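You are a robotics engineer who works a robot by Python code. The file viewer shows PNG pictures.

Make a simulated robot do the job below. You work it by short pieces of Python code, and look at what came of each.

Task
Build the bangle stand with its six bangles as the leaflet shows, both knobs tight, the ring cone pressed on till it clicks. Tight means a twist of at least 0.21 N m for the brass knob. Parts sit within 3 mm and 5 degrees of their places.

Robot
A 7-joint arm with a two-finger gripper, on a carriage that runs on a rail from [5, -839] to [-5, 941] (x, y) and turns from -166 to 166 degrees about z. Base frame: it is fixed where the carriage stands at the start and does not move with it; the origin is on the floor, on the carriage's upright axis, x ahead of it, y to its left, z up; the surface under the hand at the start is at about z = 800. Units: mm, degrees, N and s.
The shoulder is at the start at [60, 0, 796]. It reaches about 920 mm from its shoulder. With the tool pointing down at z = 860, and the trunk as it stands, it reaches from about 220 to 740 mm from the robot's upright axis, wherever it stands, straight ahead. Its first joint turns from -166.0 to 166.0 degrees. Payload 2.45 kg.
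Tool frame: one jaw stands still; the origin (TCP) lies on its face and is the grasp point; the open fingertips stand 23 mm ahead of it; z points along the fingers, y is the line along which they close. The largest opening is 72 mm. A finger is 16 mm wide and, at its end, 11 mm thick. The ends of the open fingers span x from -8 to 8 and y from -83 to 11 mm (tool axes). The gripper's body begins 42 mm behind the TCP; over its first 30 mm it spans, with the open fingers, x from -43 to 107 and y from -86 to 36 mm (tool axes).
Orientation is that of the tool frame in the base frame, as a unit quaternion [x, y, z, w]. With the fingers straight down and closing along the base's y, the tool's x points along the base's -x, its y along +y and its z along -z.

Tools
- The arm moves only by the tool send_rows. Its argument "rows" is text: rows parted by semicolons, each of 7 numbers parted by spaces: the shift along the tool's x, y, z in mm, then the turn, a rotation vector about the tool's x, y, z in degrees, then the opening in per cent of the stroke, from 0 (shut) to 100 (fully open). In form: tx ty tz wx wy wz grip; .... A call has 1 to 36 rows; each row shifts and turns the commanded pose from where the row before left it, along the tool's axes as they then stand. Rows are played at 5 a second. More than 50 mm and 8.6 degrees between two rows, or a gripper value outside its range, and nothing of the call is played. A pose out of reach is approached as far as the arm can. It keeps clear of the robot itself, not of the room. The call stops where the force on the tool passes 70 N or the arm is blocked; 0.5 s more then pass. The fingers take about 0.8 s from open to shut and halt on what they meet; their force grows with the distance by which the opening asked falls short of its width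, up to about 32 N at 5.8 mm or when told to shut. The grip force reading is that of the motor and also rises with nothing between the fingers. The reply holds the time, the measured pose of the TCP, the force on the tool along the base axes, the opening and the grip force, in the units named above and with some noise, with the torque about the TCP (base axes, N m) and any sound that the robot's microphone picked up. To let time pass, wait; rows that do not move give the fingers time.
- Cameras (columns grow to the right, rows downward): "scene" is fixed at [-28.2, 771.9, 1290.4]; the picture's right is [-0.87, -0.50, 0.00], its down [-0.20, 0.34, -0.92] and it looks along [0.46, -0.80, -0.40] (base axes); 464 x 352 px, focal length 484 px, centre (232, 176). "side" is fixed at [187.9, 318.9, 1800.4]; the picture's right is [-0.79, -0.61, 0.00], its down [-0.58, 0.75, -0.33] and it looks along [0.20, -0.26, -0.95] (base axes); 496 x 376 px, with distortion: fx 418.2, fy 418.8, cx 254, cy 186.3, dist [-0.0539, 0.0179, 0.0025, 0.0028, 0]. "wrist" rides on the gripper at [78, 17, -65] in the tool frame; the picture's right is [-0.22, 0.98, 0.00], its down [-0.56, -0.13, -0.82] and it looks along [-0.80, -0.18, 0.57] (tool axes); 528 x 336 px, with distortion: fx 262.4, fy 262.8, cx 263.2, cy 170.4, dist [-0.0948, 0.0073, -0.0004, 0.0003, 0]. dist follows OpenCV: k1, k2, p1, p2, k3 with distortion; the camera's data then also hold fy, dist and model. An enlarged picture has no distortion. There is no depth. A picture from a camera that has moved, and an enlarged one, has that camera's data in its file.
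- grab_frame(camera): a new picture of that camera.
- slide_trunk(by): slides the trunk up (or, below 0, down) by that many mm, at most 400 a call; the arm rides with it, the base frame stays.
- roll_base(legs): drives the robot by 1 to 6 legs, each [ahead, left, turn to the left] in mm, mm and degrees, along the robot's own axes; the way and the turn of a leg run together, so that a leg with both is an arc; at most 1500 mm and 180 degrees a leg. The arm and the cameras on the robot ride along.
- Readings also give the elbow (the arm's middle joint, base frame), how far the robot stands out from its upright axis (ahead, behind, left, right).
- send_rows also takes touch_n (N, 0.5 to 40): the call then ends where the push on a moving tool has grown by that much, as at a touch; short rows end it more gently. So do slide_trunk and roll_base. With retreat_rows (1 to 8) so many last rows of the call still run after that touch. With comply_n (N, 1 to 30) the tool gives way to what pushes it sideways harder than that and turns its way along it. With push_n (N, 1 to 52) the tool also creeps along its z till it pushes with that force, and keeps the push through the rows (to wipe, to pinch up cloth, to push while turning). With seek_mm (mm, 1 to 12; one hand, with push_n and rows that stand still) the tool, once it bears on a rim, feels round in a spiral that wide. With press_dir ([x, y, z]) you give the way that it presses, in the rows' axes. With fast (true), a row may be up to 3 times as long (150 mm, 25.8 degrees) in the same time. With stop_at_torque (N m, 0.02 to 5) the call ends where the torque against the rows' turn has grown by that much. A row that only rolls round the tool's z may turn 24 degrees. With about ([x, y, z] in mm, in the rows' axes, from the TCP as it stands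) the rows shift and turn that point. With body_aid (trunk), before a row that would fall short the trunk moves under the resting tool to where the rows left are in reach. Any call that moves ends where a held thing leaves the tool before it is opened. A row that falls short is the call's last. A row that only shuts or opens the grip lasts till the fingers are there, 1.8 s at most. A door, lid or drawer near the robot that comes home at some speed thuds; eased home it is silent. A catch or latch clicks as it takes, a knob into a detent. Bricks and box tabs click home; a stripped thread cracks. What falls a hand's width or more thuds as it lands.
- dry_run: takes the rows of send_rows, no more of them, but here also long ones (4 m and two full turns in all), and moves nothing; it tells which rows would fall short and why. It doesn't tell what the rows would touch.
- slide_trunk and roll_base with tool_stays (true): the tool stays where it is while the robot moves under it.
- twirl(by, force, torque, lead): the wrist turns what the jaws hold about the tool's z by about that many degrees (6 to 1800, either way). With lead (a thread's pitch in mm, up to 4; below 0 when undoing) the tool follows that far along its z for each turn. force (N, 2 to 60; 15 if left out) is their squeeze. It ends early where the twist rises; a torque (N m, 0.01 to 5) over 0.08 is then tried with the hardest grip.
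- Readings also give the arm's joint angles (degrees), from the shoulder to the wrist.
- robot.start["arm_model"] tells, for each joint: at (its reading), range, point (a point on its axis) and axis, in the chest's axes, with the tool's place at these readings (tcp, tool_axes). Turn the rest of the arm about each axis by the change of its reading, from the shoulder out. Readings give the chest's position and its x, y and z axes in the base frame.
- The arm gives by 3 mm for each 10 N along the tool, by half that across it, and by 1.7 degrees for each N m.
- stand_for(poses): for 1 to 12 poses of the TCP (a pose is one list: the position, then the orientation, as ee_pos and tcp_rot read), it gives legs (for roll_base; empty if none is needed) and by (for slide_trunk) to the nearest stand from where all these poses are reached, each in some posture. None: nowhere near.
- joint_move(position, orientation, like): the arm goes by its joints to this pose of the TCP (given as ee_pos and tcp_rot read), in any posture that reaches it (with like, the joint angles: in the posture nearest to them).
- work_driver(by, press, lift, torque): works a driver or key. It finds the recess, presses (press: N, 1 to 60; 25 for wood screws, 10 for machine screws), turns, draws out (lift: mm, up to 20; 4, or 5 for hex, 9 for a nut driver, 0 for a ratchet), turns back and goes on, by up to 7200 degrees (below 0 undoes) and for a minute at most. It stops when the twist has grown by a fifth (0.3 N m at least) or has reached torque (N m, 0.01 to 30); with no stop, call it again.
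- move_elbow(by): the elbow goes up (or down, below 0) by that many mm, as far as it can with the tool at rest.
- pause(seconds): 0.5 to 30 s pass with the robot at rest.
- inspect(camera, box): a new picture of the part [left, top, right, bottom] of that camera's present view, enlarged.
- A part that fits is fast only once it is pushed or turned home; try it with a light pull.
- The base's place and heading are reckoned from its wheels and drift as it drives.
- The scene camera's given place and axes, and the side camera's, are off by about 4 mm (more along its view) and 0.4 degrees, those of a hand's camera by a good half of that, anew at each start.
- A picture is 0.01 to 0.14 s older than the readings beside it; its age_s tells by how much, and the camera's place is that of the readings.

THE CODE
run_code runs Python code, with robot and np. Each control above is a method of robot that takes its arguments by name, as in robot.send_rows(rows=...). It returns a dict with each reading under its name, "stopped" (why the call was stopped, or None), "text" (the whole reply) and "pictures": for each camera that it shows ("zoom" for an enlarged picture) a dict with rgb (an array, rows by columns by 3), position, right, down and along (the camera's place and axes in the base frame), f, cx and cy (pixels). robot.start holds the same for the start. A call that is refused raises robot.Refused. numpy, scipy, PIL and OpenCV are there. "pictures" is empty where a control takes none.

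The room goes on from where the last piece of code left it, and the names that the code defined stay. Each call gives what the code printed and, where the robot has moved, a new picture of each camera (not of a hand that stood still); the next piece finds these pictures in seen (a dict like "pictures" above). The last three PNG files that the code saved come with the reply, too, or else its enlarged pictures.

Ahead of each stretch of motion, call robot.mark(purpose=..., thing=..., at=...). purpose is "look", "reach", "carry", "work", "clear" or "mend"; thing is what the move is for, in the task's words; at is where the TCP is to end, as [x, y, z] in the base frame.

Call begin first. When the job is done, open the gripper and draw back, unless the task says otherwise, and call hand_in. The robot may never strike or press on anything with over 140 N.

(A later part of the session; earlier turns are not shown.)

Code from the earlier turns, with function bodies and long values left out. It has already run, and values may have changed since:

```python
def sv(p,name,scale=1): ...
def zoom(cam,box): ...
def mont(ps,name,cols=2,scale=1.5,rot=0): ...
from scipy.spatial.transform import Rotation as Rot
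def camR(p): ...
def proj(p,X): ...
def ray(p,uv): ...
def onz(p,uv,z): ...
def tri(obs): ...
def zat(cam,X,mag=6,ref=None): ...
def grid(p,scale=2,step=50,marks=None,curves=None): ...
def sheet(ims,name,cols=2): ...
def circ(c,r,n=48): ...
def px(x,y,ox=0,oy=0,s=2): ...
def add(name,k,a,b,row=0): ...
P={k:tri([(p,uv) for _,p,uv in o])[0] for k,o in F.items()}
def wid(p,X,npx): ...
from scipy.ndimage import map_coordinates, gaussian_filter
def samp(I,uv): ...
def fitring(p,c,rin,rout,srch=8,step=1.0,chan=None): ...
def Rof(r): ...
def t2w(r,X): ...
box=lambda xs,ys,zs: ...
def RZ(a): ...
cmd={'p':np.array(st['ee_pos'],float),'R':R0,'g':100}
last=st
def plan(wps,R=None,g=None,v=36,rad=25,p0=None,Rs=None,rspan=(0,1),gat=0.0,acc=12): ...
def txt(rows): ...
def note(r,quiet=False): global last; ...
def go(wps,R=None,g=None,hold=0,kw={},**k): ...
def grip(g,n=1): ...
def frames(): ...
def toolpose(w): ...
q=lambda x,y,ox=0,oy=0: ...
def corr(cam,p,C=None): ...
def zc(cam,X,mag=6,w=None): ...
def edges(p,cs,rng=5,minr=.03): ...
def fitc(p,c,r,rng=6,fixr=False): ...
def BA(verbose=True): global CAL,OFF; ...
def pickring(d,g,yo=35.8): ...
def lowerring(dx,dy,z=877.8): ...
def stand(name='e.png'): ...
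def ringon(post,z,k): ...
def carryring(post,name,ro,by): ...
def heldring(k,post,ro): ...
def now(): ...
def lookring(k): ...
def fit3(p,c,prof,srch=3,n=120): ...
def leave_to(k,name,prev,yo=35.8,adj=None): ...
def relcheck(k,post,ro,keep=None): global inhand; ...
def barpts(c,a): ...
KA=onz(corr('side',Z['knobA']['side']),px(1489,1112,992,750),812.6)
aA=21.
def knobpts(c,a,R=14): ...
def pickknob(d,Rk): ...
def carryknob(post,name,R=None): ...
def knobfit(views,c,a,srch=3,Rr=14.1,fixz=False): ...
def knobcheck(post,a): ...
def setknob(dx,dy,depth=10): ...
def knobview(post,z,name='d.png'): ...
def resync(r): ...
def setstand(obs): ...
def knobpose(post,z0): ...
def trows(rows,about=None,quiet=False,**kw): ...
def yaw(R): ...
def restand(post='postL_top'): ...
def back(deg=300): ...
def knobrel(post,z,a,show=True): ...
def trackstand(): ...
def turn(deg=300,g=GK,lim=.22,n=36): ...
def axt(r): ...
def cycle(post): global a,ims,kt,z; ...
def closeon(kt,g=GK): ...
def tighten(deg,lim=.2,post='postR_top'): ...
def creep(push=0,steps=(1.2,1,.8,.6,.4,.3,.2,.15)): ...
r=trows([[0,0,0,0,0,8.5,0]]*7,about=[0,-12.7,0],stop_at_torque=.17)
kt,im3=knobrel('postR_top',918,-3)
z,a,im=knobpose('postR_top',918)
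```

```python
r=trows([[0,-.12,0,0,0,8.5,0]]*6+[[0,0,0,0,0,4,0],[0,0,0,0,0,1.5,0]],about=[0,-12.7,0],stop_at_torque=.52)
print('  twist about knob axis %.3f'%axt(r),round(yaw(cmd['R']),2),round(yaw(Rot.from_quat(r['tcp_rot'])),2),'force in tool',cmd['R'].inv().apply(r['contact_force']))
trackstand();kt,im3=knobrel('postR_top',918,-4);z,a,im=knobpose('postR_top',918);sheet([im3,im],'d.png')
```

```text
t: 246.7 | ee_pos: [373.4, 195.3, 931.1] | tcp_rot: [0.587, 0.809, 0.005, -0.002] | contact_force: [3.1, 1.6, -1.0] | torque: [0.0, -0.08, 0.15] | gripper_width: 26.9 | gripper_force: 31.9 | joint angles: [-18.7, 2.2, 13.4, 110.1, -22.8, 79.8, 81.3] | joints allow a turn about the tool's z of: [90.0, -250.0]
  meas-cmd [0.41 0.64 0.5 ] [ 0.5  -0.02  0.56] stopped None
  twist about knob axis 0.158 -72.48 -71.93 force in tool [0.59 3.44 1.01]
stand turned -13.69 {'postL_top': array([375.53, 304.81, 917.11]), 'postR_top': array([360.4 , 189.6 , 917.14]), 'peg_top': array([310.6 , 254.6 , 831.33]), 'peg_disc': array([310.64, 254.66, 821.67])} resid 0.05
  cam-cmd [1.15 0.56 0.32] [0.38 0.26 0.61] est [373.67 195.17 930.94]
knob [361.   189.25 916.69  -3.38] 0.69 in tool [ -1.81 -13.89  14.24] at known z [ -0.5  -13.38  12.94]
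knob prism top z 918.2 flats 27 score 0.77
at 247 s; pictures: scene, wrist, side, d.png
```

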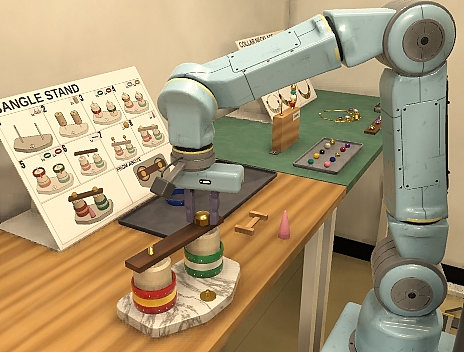

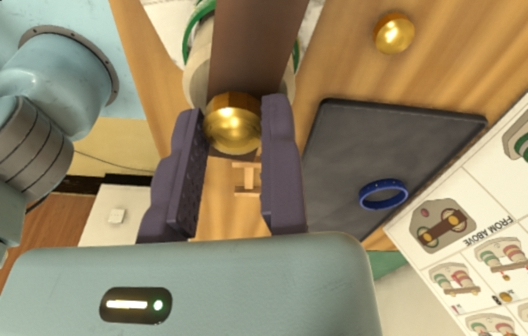

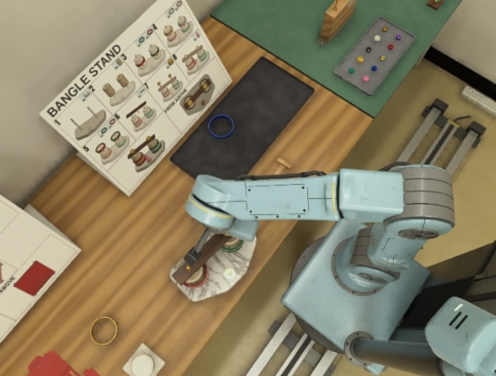

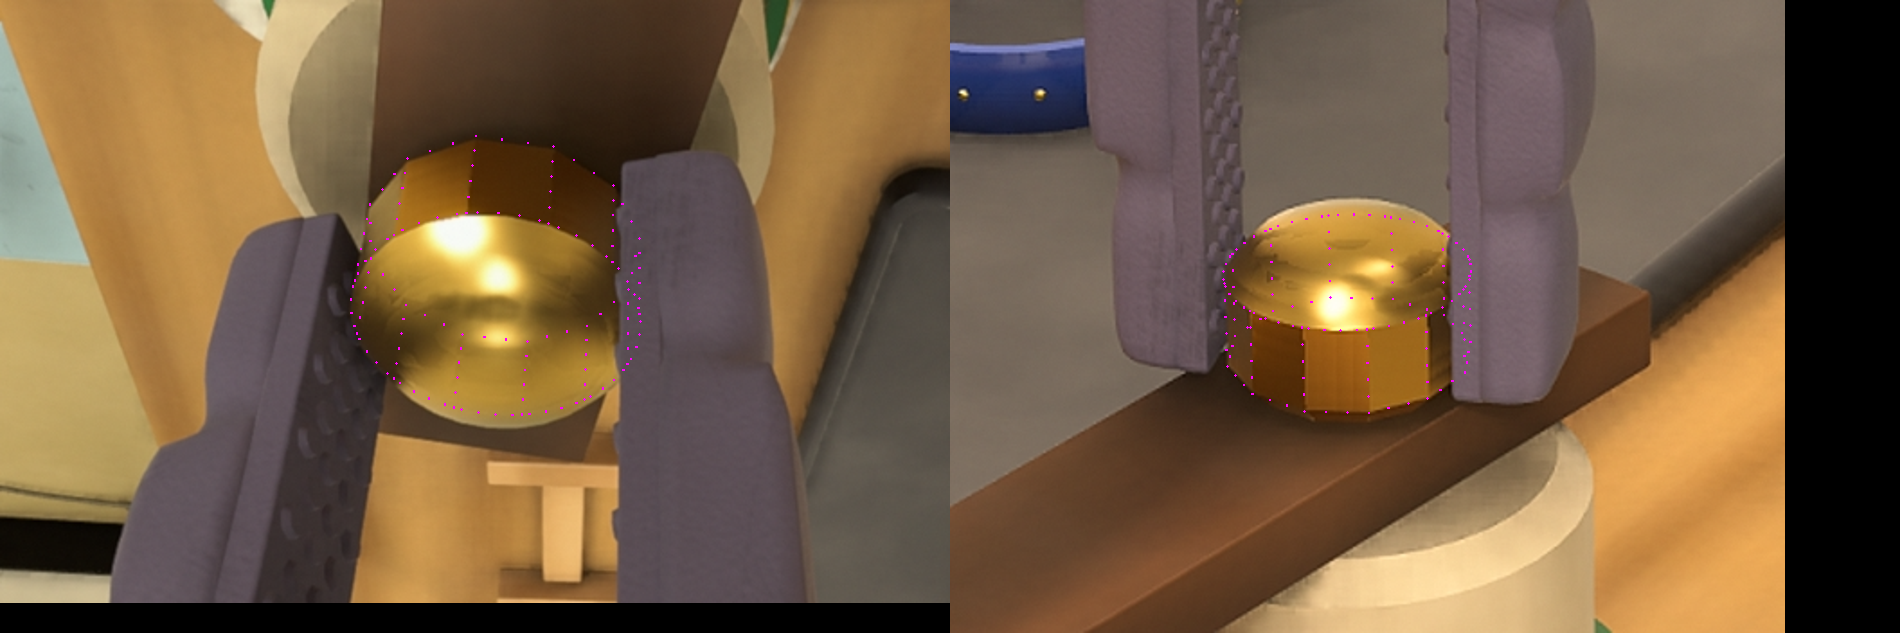

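```python
robot.mark(purpose='clear',thing='first brass knob',at=[378,197,960])
r=grip(55)
w,t,R=now();cmd['p']=t.copy();cmd['R']=Rot.concatenate([R,Rot.from_quat(r['tcp_rot'])]).mean()
p=cmd['p'].copy();s=cmd['R'].apply([0,5,0])
Rk=RZ(81);tg=KA+Rk.apply([0,17.5,0]);tg[2]=853
robot.mark(purpose='reach',thing='second brass knob',at=[tg[0],tg[1],826.7])
rows1,p1,_,_=plan([p+s*.8+[0,0,1],p+s+[0,0,26]],rad=2,v=12,acc=4)
rows2,p2,_,_=plan([p1+[0,0,18],[tg[0],tg[1],965],tg],p0=p1,R=Rk,rad=[9,40],rspan=(0,.72),v=14,acc=14)
print(len(rows1),len(rows2))
rows=rows1+rows2
if len(rows)>34:
    rows2,p2,_,_=plan([p1+[0,0,18],[tg[0],tg[1],965],[tg[0],tg[1],905]],p0=p1,R=Rk,rad=[9,29],v=14,acc=14)
    rows3,p2,_,_=plan([tg],p0=p2,Rs=Rk,v=14,acc=8);rows=rows1+rows2+rows3
print(len(rows),robot.dry_run(rows=txt(rows))['text'])
r=robot.send_rows(rows=txt(rows+[[0]*6+[55]]*2));cmd.update(p=p2,R=Rk,g=55);note(r)
w,t,R=now()
zw=zc('wrist',KA,3.5,w);zs=zc('scene',KA+[0,0,20],5)
k,s=knobfit([zw],KA,aA,Rr=14.0);print(k,s,fitc(zw,KA,14,12),KA)
sheet([grid(z,1.8,curves=knobpts(KA,aA),step=0) for z in (zw,zs)],'d.png')
```

```text
t: 247.2 | ee_pos: [373.7, 195.3, 931.1] | tcp_rot: [0.591, 0.807, 0.004, -0.003] | contact_force: [4.5, 2.3, 0.3] | mean force: [3.92, 2.01, -0.25] | torque: [0.04, -0.06, -0.01] | gripper_width: 39.3 | gripper_force: 0.1 | joint angles: [-18.6, 2.1, 13.4, 110.1, -22.7, 79.6, 81.9] | joints allow a turn about the tool's z of: [90.0, -250.0]
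  meas-cmd [0.71 0.64 0.5 ] [0.48 0.14 0.05] stopped None
  cam-cmd [ 0.92 -0.55  0.57] [ 0.52 -0.07  0.09] est [373.69 194.67 931.06]
5 26
31 every row is in reach
t: 253.9 | ee_pos: [449.9, 193.8, 853.4] | tcp_rot: [-0.65, 0.76, 0.001, -0.002] | contact_force: [0.2, 0.1, 0.0] | mean force: [0.06, -0.12, -0.36] | torque: [0.02, 0.0, 0.0] | gripper_width: 39.3 | gripper_force: 0.0 | joint angles: [-7.3, 16.2, 23.5, 107.6, -26.2, 68.0, -65.7] | joints allow a turn about the tool's z of: [250.0, -130.0]
  meas-cmd [-1.52 -0.93  0.4 ] [-0.06  0.25  0.08] stopped None
  cam-cmd [-1.21  0.07  1.32] [-0.1   0.32  0.06] est [450.27 194.39 853.75]
[469.97 191.75 813.68  22.25] 0.72 (array([470.75, 192.94, 812.6 ]), 14.22, 132) [468.71 192.   812.6 ]
at 254 s; pictures: scene, wrist, side, d.png
```

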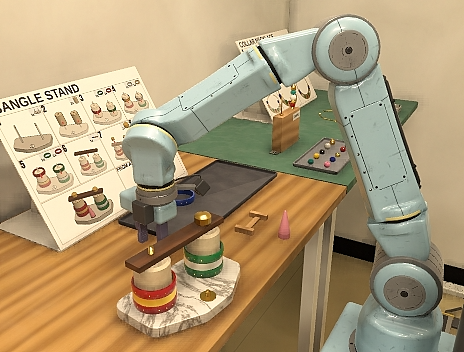

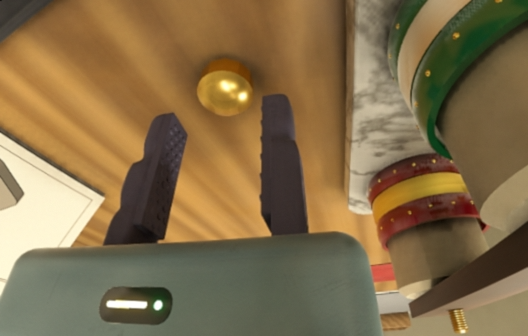

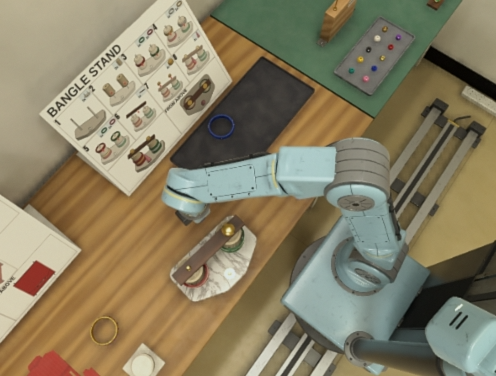

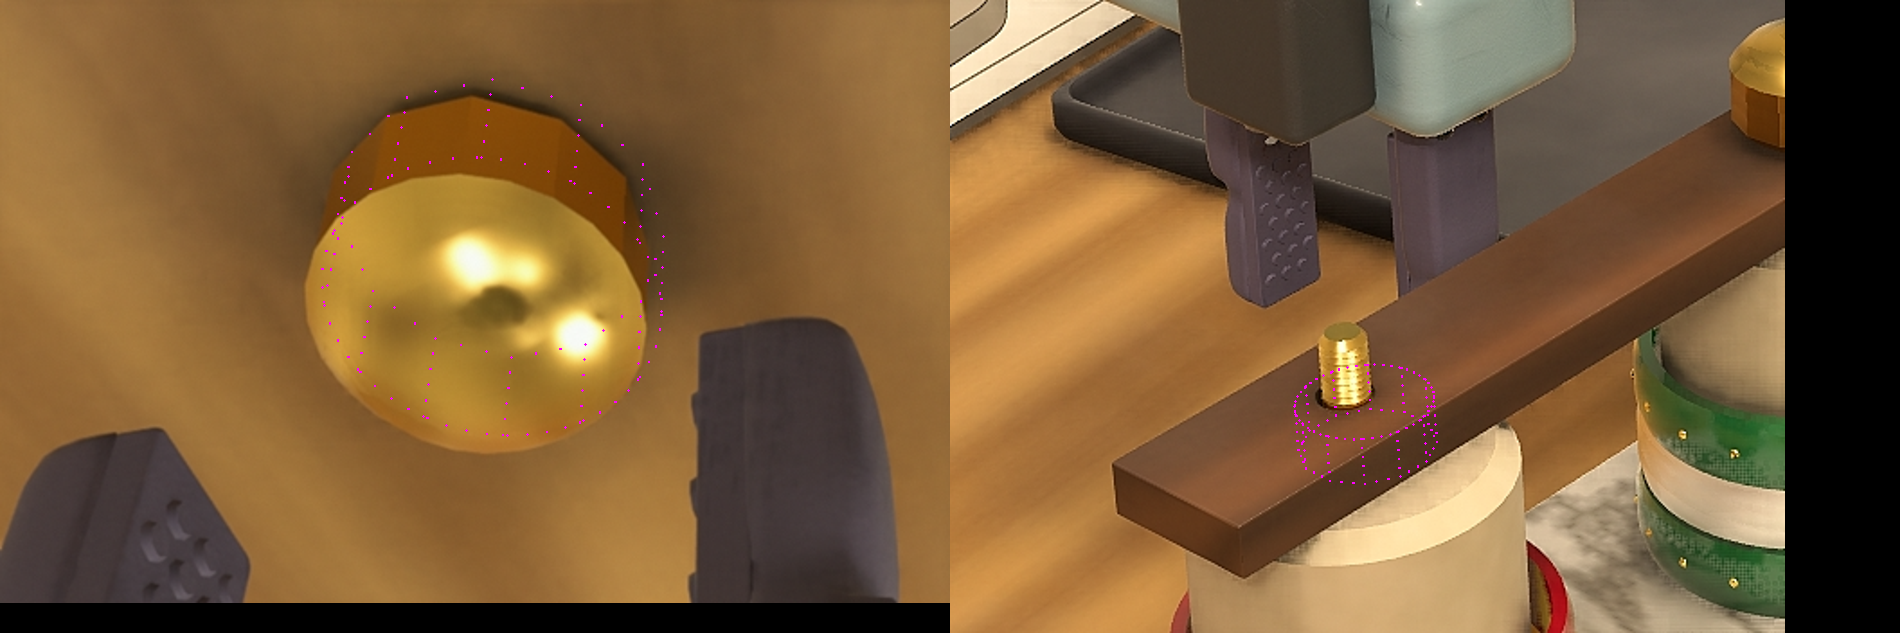

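```python
trackstand()
pickknob(np.array([20.0,-2.1,-40.6]),Rk)
cmd['R']=Rot.from_quat(last['tcp_rot']);cmd['p']=.4*cmd['p']+.6*np.array(last['ee_pos'])
carryknob('postL_top','second brass knob',R=RZ(162))
kw_,ks_,zq=knobcheck('postL_top',(22+81)%30)
```

```text
stand turned -13.69 {'postL_top': array([375.53, 304.8 , 917.11]), 'postR_top': array([360.4 , 189.59, 917.14]), 'peg_top': array([310.6 , 254.6 , 831.33]), 'peg_disc': array([310.64, 254.66, 821.67])} resid 0.05
t: 255.6 | ee_pos: [455.9, 195.0, 826.4] | tcp_rot: [-0.65, 0.76, 0.001, -0.002] | contact_force: [-0.6, -0.2, 0.5] | torque: [-0.04, -0.01, 0.02] | gripper_width: 39.3 | gripper_force: 0.1 | joint angles: [-7.7, 18.8, 23.0, 109.2, -26.1, 63.3, -63.3] | joints allow a turn about the tool's z of: [360.0, -130.0]
  meas-cmd [-1.5   0.15  0.  ] [-0.06  0.25  0.08] stopped None
t: 256.6 | ee_pos: [456.0, 195.0, 826.4] | tcp_rot: [-0.65, 0.76, 0.001, -0.002] | contact_force: [0.2, -0.1, 0.5] | mean force: [0.3, -0.26, 0.08] | torque: [0.01, -0.02, -0.03] | gripper_width: 26.8 | gripper_force: 31.2 | joint angles: [-7.7, 18.7, 23.0, 109.2, -26.1, 63.3, -63.3] | joints allow a turn about the tool's z of: [360.0, -130.0]
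  meas-cmd [-1.4   0.15  0.  ] [-0.06  0.25  0.08] stopped None
t: 261.1 | ee_pos: [370.7, 291.9, 950.3] | tcp_rot: [0.988, -0.157, 0.002, 0.001] | contact_force: [-0.9, -1.1, -1.7] | mean force: [-0.15, 0.29, -0.69] | torque: [0.01, -0.01, 0.02] | gripper_width: 26.8 | gripper_force: 31.3 | joint angles: [-10.5, 11.7, 39.3, 97.6, -33.5, 87.3, -136.2] | joints allow a turn about the tool's z of: [310.0, -40.0]
  meas-cmd [-0.72 -0.25  0.3 ] [-0.15 -0.21 -0.06] stopped None
  cam-cmd [-1.63 -0.35 -0.65] [-0.12 -0.05  0.15] est [370.4  291.9  949.83]
wrist knob [373.03 306.07 934.05  13.11] 0.7 in tool [ -1.86 -14.32  15.75] 
scene knob [395.11 278.95 916.8   13.75] 0.61
scene lateral [-0.76 -0.65] 2.121967513984747
no peg
at 261 s; pictures: scene, wrist, side, d.png
```

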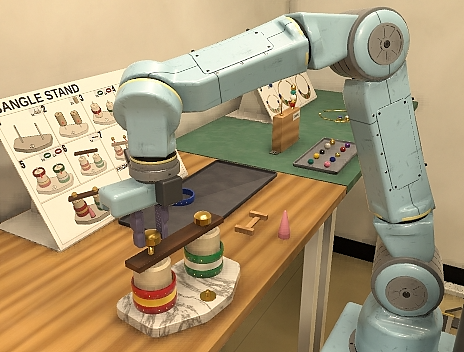

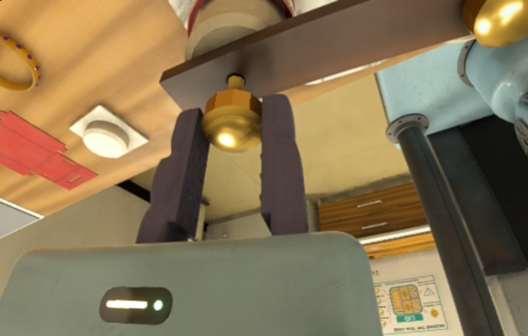

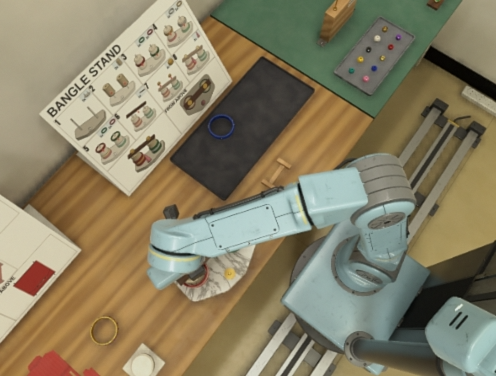

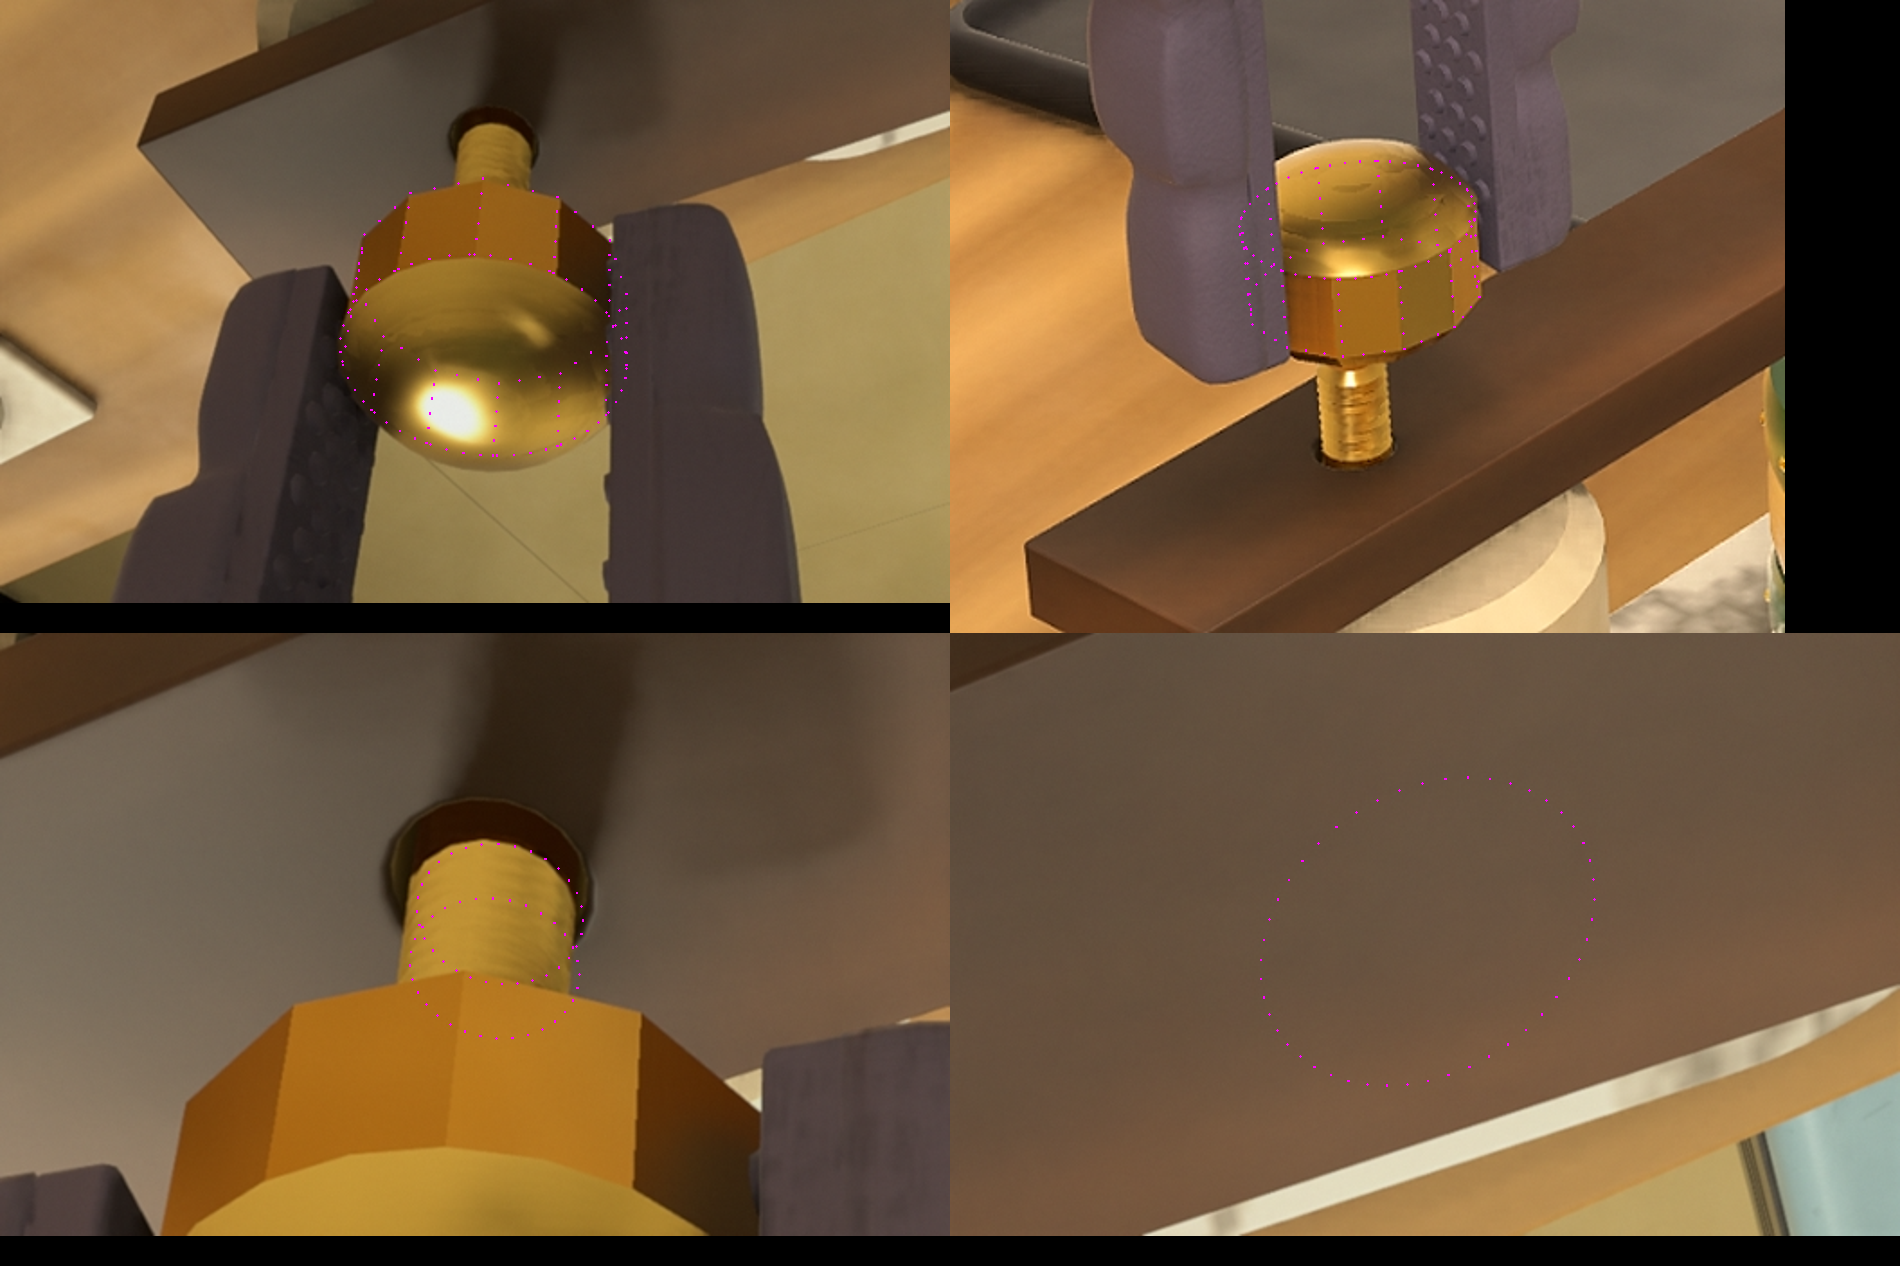

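```python
setknob(1.7,.25,depth=16.5)
zw,zs=knobview('postL_top',923.4)
```

```text
t: 264.1 | ee_pos: [372.2, 291.3, 936.2] | tcp_rot: [0.988, -0.157, 0.002, 0.001] | contact_force: [1.1, 0.2, 0.6] | torque: [-0.07, 0.06, -0.02] | gripper_width: 26.8 | gripper_force: 31.5 | joint angles: [-10.6, 12.4, 39.2, 99.1, -33.0, 84.7, -134.7] | joints allow a turn about the tool's z of: [310.0, -40.0] | stopped in row 12: the force on the tool changed by as much as was asked; the commanded pose now lies on the row's line, as far along as the tool got
  meas-cmd [-0.92 -1.1   2.7 ] [-0.15 -0.21 -0.06] stopped stopped in row 12: the force on the tool changed by as much as was asked; the commanded pose now lies on the row's line, as far along as the tool got
  cam-cmd [-1.49 -0.1  -0.06] [-0.25 -0.15  0.12] est [372.08 291.92 936.17]
at 264 s; pictures: scene, wrist, side, d.png
```

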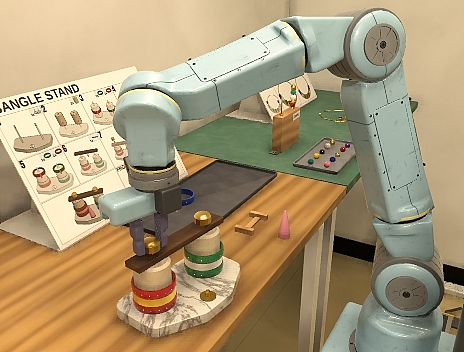

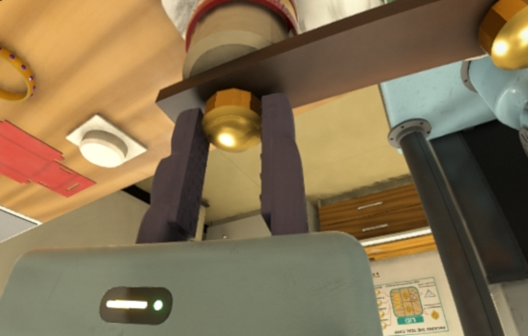

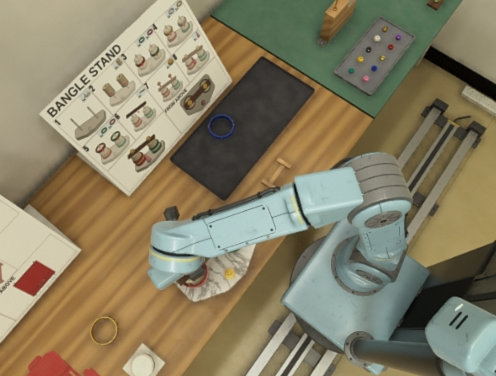

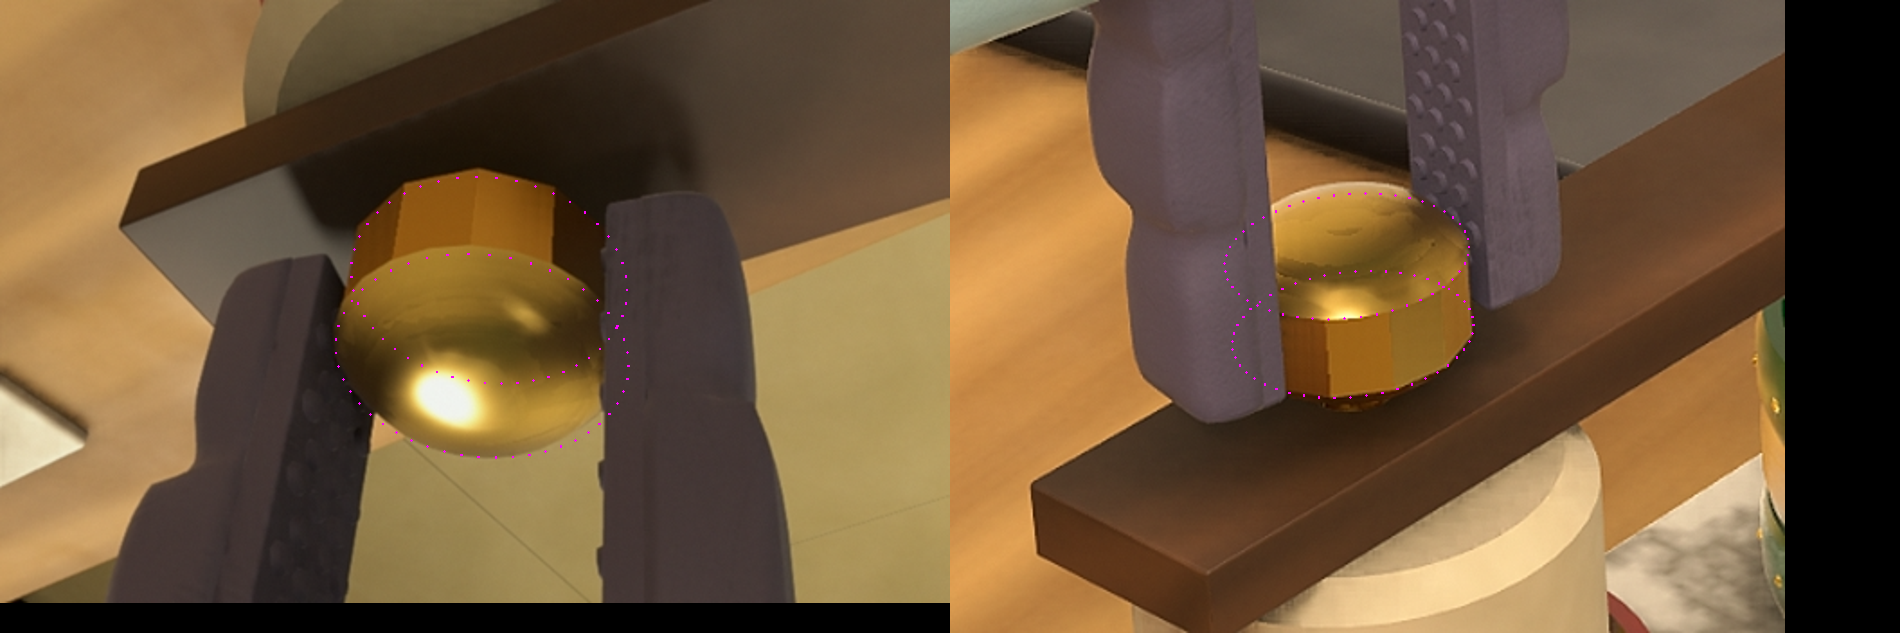

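```python
def prismscore(zs,L,c,z,a):
    u=zs['position'][:2]-c[:2];u/=np.linalg.norm(u);f=np.linspace(.1,.9,7)[None,:,None]
    t=np.radians(a+15+30*np.arange(13));v=np.c_[c[0]+14*np.cos(t),c[1]+14*np.sin(t),np.full(13,z)];vis=np.cos(t)*u[0]+np.sin(t)*u[1]>.1;S=[];dz=np.array([0,0,10.6])
    for i in range(12):
        if vis[i]: S.append((v[i],v[i]-dz))
        if vis[i] and vis[i+1]: S+=[(v[i]-dz,v[i+1]-dz),(v[i],v[i+1])]
    S=np.array(S);A=proj(zs,S[:,0]);B=proj(zs,S[:,1]);uv=(A[:,None]*(1-f)+B[:,None]*f).reshape(-1,2);tn=B-A;nn=np.c_[tn[:,1],-tn[:,0]];nn=np.repeat(nn/np.linalg.norm(nn,axis=1)[:,None],7,0)
    g=np.sqrt(sum((samp(I,uv+nn*1.3)-samp(I,uv-nn*1.3))**2 for I in L));return np.tanh(g*4).mean()
def trackstand():
    obs={};z_=zc('scene',P['peg_disc'],8);best=(None,0,0)
    for dx in(-2,0,2):
        for dy in(-2,0,2):
            try: f=fitc(z_,P['peg_disc']+[dx,dy,0],13,6,True)
            except Exception: continue
            if f[2]>best[2]: best=f
    if best[2]>100: obs['peg_disc']=best[0]
    c=P['postR_top'];zs=zc('scene',c-[0,0,4],8);L=[np.log(gaussian_filter(np.asarray(zs['rgb'],float)[...,i],1.0)+25) for i in range(3)]
    g=np.arange(-3,3.01,.2);s,i,j=max((prismscore(zs,L,c+[i,j,0],918.15,27),i,j) for i in g for j in g)
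    if s>.6: obs['postR_top']=c+[i,j,0]
    if len(obs)==2: setstand(obs)
    else: print('only',obs,s)
robot.mark(purpose='work',thing='second brass knob',at=[372,292,931.5])
r=trows([[0,0,1.04/36+(.5 if i<2 else 0),0,0,300/36,27] for i in range(36)],about=[0,-13.4,0],stop_at_torque=.22)
print('  twist about knob axis %.3f'%axt(r),yaw(cmd['R']))
trackstand();z,a,im=knobpose('postL_top',922);sheet([im,restand()],'d.png')
```

```text
t: 271.6 | ee_pos: [386.0, 294.4, 936.1] | tcp_rot: [0.933, 0.359, -0.001, 0.0] | contact_force: [2.6, 0.0, -1.0] | torque: [-0.06, 0.04, 0.0] | gripper_width: 26.8 | gripper_force: 30.8 | joint angles: [-44.0, 11.7, -2.1, 97.1, -24.0, 84.5, 155.3] | joints allow a turn about the tool's z of: [20.0, -340.0]
  meas-cmd [-0.23 -0.79  1.94] [-0.04  0.11  0.09] stopped None
  twist about knob axis 0.026 -138.00000000000003
stand turned -13.71 {'postL_top': array([375.43, 304.93, 917.11]), 'postR_top': array([360.25, 189.72, 917.14]), 'peg_top': array([310.47, 254.75, 831.33]), 'peg_disc': array([310.52, 254.81, 821.67])} resid 0.07
knob prism top z 922.1 flats 12 score 0.47
peg disc (array([310.57, 254.73, 821.67]), 13.0, 144) [ 0.05 -0.07  0.  ]
at 272 s; pictures: scene, wrist, side, d.png
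```

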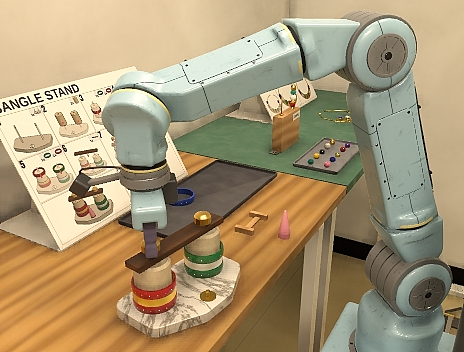

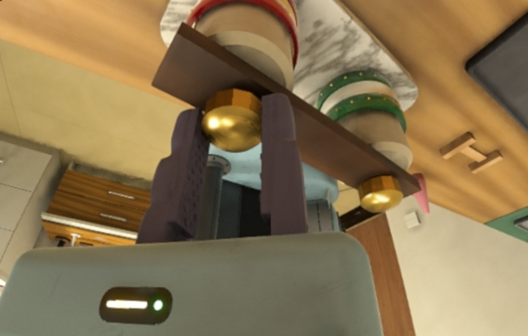

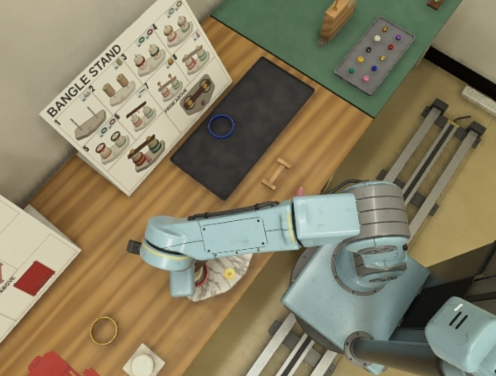

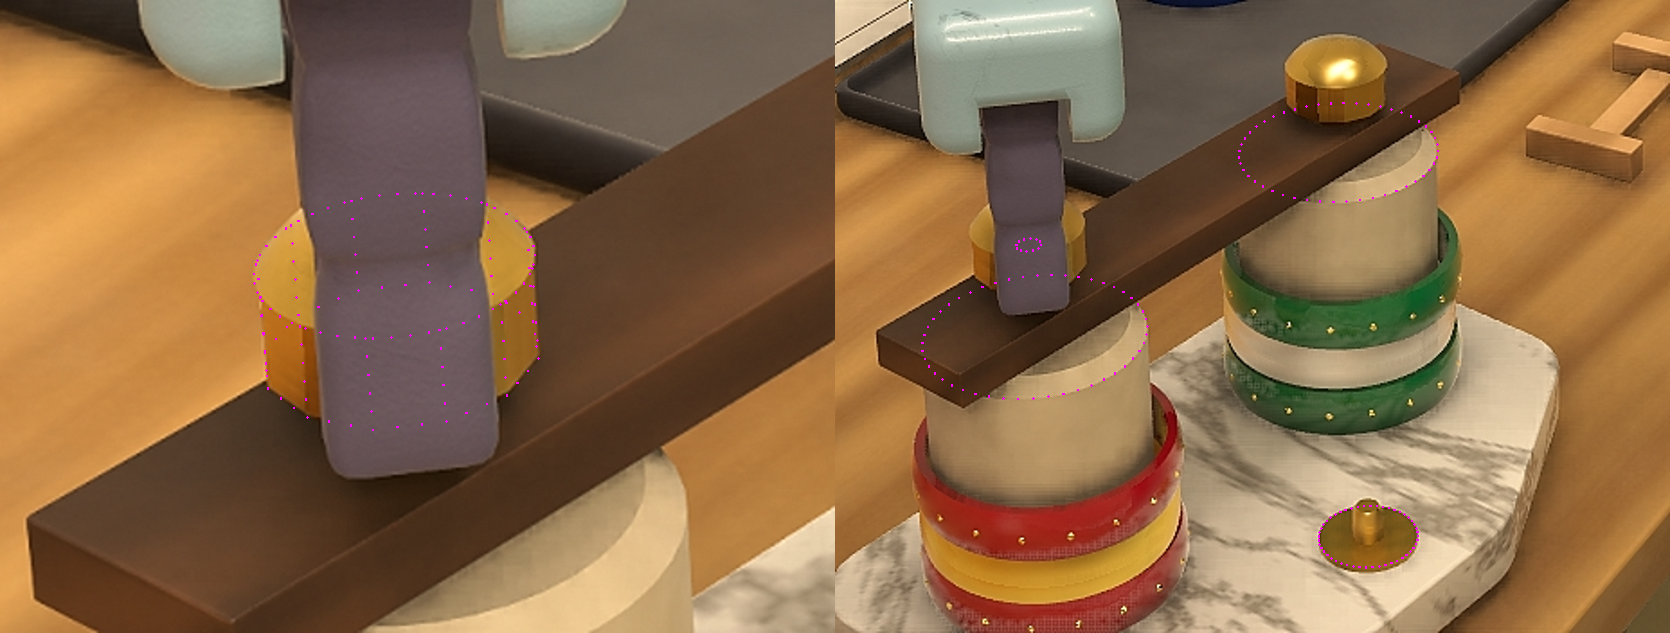

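```python
r=back();trackstand()
z,a,im=knobpose('postL_top',922);kt,im2=knobrel('postL_top',z,a);ims=[im,im2]
for i in range(3):
    assert abs(kt[0])<3.5 and abs(kt[1]+18)<3 and abs(kt[2]-14.2)<3.5
    if not cycle('postL_top'): break
sheet(ims,'d.png')
```

```text
t: 276.1 | ee_pos: [370.0, 286.6, 935.6] | tcp_rot: [0.989, -0.15, 0.003, 0.0] | contact_force: [0.1, -0.8, -0.1] | torque: [-0.02, -0.03, -0.01] | gripper_width: 37.9 | gripper_force: 0.1 | joint angles: [-11.4, 11.4, 37.4, 100.2, -31.7, 83.8, -136.1] | joints allow a turn about the tool's z of: [310.0, -40.0]
  meas-cmd [-1.7  -1.43  1.44] [-0.05 -0.34  0.75] stopped None
stand turned -13.72 {'postL_top': array([375.47, 304.89, 917.11]), 'postR_top': array([360.27, 189.69, 917.14]), 'peg_top': array([310.51, 254.72, 831.33]), 'peg_disc': array([310.55, 254.78, 821.67])} resid 0.03
knob prism top z 922.1 flats 13 score 0.81
  cam-cmd [-2.07  0.21  1.46] [-0.02 -0.39  0.63] est [370.09 287.55 935.39]
knob [376.49 304.83 920.76  12.97] 0.86 in tool [  0.86 -18.37  14.67] at known z [  2.14 -17.78  13.34]
t: 285.5 | ee_pos: [385.9, 294.3, 934.5] | tcp_rot: [0.934, 0.357, -0.001, 0.001] | contact_force: [-1.4, -2.2, 0.0] | torque: [0.05, 0.03, 0.07] | gripper_width: 26.9 | gripper_force: 18.4 | joint angles: [-45.2, 11.9, -3.6, 97.0, -23.7, 84.6, 155.1] | joints allow a turn about the tool's z of: [20.0, -340.0]
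  meas-cmd [-0.43 -0.37  0.32] [-0.15  0.07 -0.16] stopped None
  twist about knob axis 0.036
t: 290.2 | ee_pos: [371.4, 287.6, 936.8] | tcp_rot: [0.988, -0.156, 0.0, 0.002] | contact_force: [0.0, 0.0, -0.4] | torque: [-0.02, 0.03, 0.04] | gripper_width: 36.7 | gripper_force: 0.0 | joint angles: [-12.2, 11.5, 36.2, 99.9, -31.7, 84.3, -136.3] | joints allow a turn about the tool's z of: [310.0, -40.0]
  meas-cmd [-0.4   0.09  2.62] [-0.23  0.04  0.05] stopped None
stand turned -13.67 {'postL_top': array([375.43, 305.03, 917.11]), 'postR_top': array([360.33, 189.81, 917.14]), 'peg_top': array([310.51, 254.79, 831.33]), 'peg_disc': array([310.56, 254.85, 821.67])} resid 0.08
knob prism top z 921.2 flats 15 score 0.83
  cam-cmd [-0.32 -0.12  1.48] [-0.11 -0.05  0.18] est [371.49 287.49 935.89]
knob [376.15 305.22 920.68  14.62] 0.85 in tool [ -1.01 -18.33  15.18] at known z [ -0.51 -18.1   14.67]
t: 299.3 | ee_pos: [385.7, 293.7, 934.9] | tcp_rot: [0.934, 0.358, -0.001, 0.001] | contact_force: [-2.8, 1.0, 1.4] | torque: [0.0, 0.0, 0.07] | gripper_width: 27.2 | gripper_force: 19.0 | joint angles: [-45.6, 11.9, -4.2, 97.2, -23.4, 84.2, 154.9] | joints allow a turn about the tool's z of: [20.0, -340.0]
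  meas-cmd [-0.67 -1.57  2.21] [-0.15  0.07 -0.06] stopped None
  twist about knob axis 0.051
t: 304.0 | ee_pos: [371.5, 287.5, 935.8] | tcp_rot: [0.988, -0.156, 0.001, 0.001] | contact_force: [-0.5, -0.2, -1.3] | torque: [-0.01, -0.01, 0.03] | gripper_width: 37.2 | gripper_force: 0.0 | joint angles: [-9.9, 11.8, 39.2, 100.1, -32.3, 84.1, -135.3] | joints allow a turn about the tool's z of: [310.0, -40.0]
  meas-cmd [-0.34 -0.61  3.11] [-0.13 -0.1   0.05] stopped None
stand turned -13.69 {'postL_top': array([375.5 , 304.98, 917.11]), 'postR_top': array([360.37, 189.76, 917.14]), 'peg_top': array([310.57, 254.76, 831.33]), 'peg_disc': array([310.61, 254.83, 821.67])} resid 0.05
knob prism top z 920.1 flats 15 score 0.84
  cam-cmd [-1.26 -0.81  1.1 ] [-0.05 -0.06  0.05] est [371.14 287.5  934.43]
knob [376.77 305.04 919.08  14.97] 0.82 in tool [ -0.07 -18.43  15.34] at known z [  0.92 -17.98  14.32]
t: 313.0 | ee_pos: [387.2, 295.0, 933.9] | tcp_rot: [0.933, 0.359, -0.001, 0.0] | contact_force: [-0.1, 3.6, -1.0] | torque: [0.03, -0.01, 0.0] | gripper_width: 27.1 | gripper_force: 20.9 | joint angles: [-44.2, 12.1, -2.6, 97.0, -23.7, 84.5, 154.9] | joints allow a turn about the tool's z of: [20.0, -340.0]
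  meas-cmd [1.1  0.41 1.81] [-0.04  0.11  0.09] stopped None
  twist about knob axis 0.031
t: 317.7 | ee_pos: [371.9, 288.5, 933.1] | tcp_rot: [0.988, -0.155, 0.002, 0.002] | contact_force: [0.2, 0.0, -0.8] | torque: [0.0, -0.02, -0.03] | gripper_width: 36.7 | gripper_force: 0.2 | joint angles: [-11.3, 11.9, 37.6, 100.1, -32.1, 83.9, -135.5] | joints allow a turn about the tool's z of: [310.0, -40.0]
  meas-cmd [0.33 1.07 1.01] [-0.26 -0.19  0.17] stopped None
stand turned -13.93 {'postL_top': array([376.21, 305.07, 917.11]), 'postR_top': array([360.6 , 189.93, 917.14]), 'peg_top': array([311.07, 255.13, 831.33]), 'peg_disc': array([311.11, 255.19, 821.67])} resid 0.04
knob prism top z 919.1 flats 16 score 0.85
  cam-cmd [0.01 1.1  2.52] [-0.24 -0.11  0.27] est [371.7  288.35 933.63]
knob [376.87 305.35 918.41  15.72] 0.8 in tool [ -0.3  -17.81  15.16] at known z [  0.37 -17.51  14.47]
at 318 s; pictures: scene, wrist, side, d.png
```

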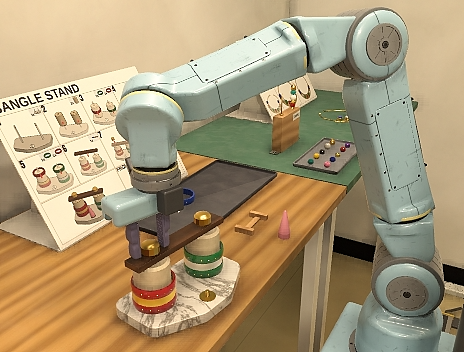

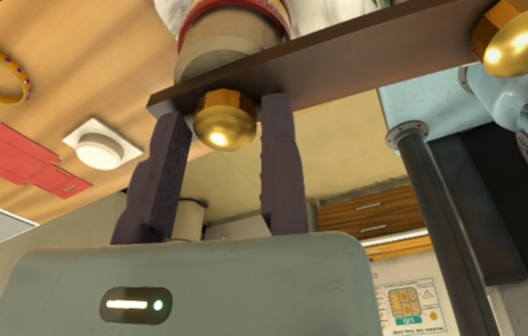

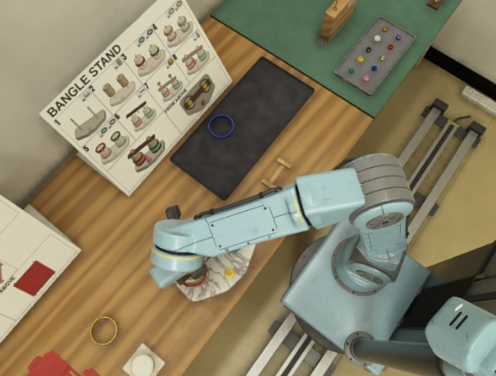

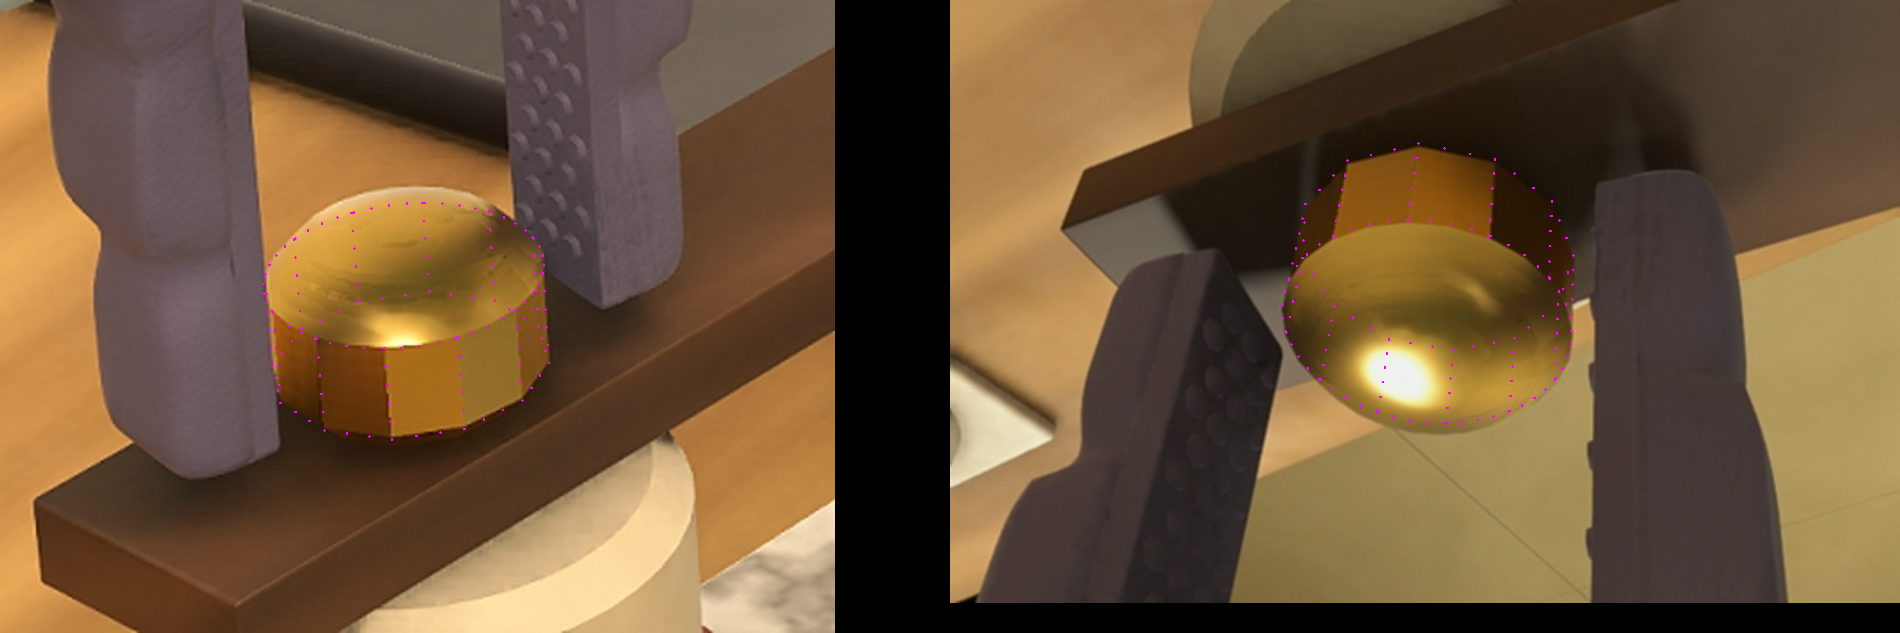

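```python
closeon(kt,27);r=turn(g=27,lim=.17);print('  twist about knob axis %.3f'%axt(r),yaw(cmd['R']))
trackstand();z,a,im=knobpose('postL_top',918);kt,im2=knobrel('postL_top',z,16);sheet([im,im2],'d.png')
```

```text
t: 326.6 | ee_pos: [390.9, 304.6, 933.4] | tcp_rot: [0.71, 0.704, 0.001, -0.002] | contact_force: [-0.7, -0.9, -0.1] | torque: [0.0, 0.04, -0.18] | gripper_width: 26.7 | gripper_force: 31.2 | joint angles: [-40.1, 13.3, 3.1, 95.5, -25.0, 84.4, 109.3] | joints allow a turn about the tool's z of: [70.0, -310.0] | stopped in row 31: the torque grew by the amount asked; the commanded pose is now the measured one
  meas-cmd [4.51 9.55 1.55] [ 0.26 -0.03 47.51] stopped stopped in row 31: the torque grew by the amount asked; the commanded pose is now the measured one
  twist about knob axis -0.192 -90.48606744605381
stand turned -13.92 {'postL_top': array([376.22, 305.05, 917.11]), 'postR_top': array([360.61, 189.91, 917.14]), 'peg_top': array([311.08, 255.11, 831.33]), 'peg_disc': array([311.12, 255.17, 821.67])} resid 0.02
knob prism top z 918.2 flats 2 score 0.64
  cam-cmd [ 0.16 -0.21 -1.32] [-0.01 -0.09  0.19] est [390.97 304.5  932.8 ]
knob [377.08 304.14 917.35  31.93] 0.79 in tool [ -0.5  -13.9   15.45] at known z [  0.32 -13.57  14.6 ]
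at 327 s; pictures: scene, wrist, side, d.png
```

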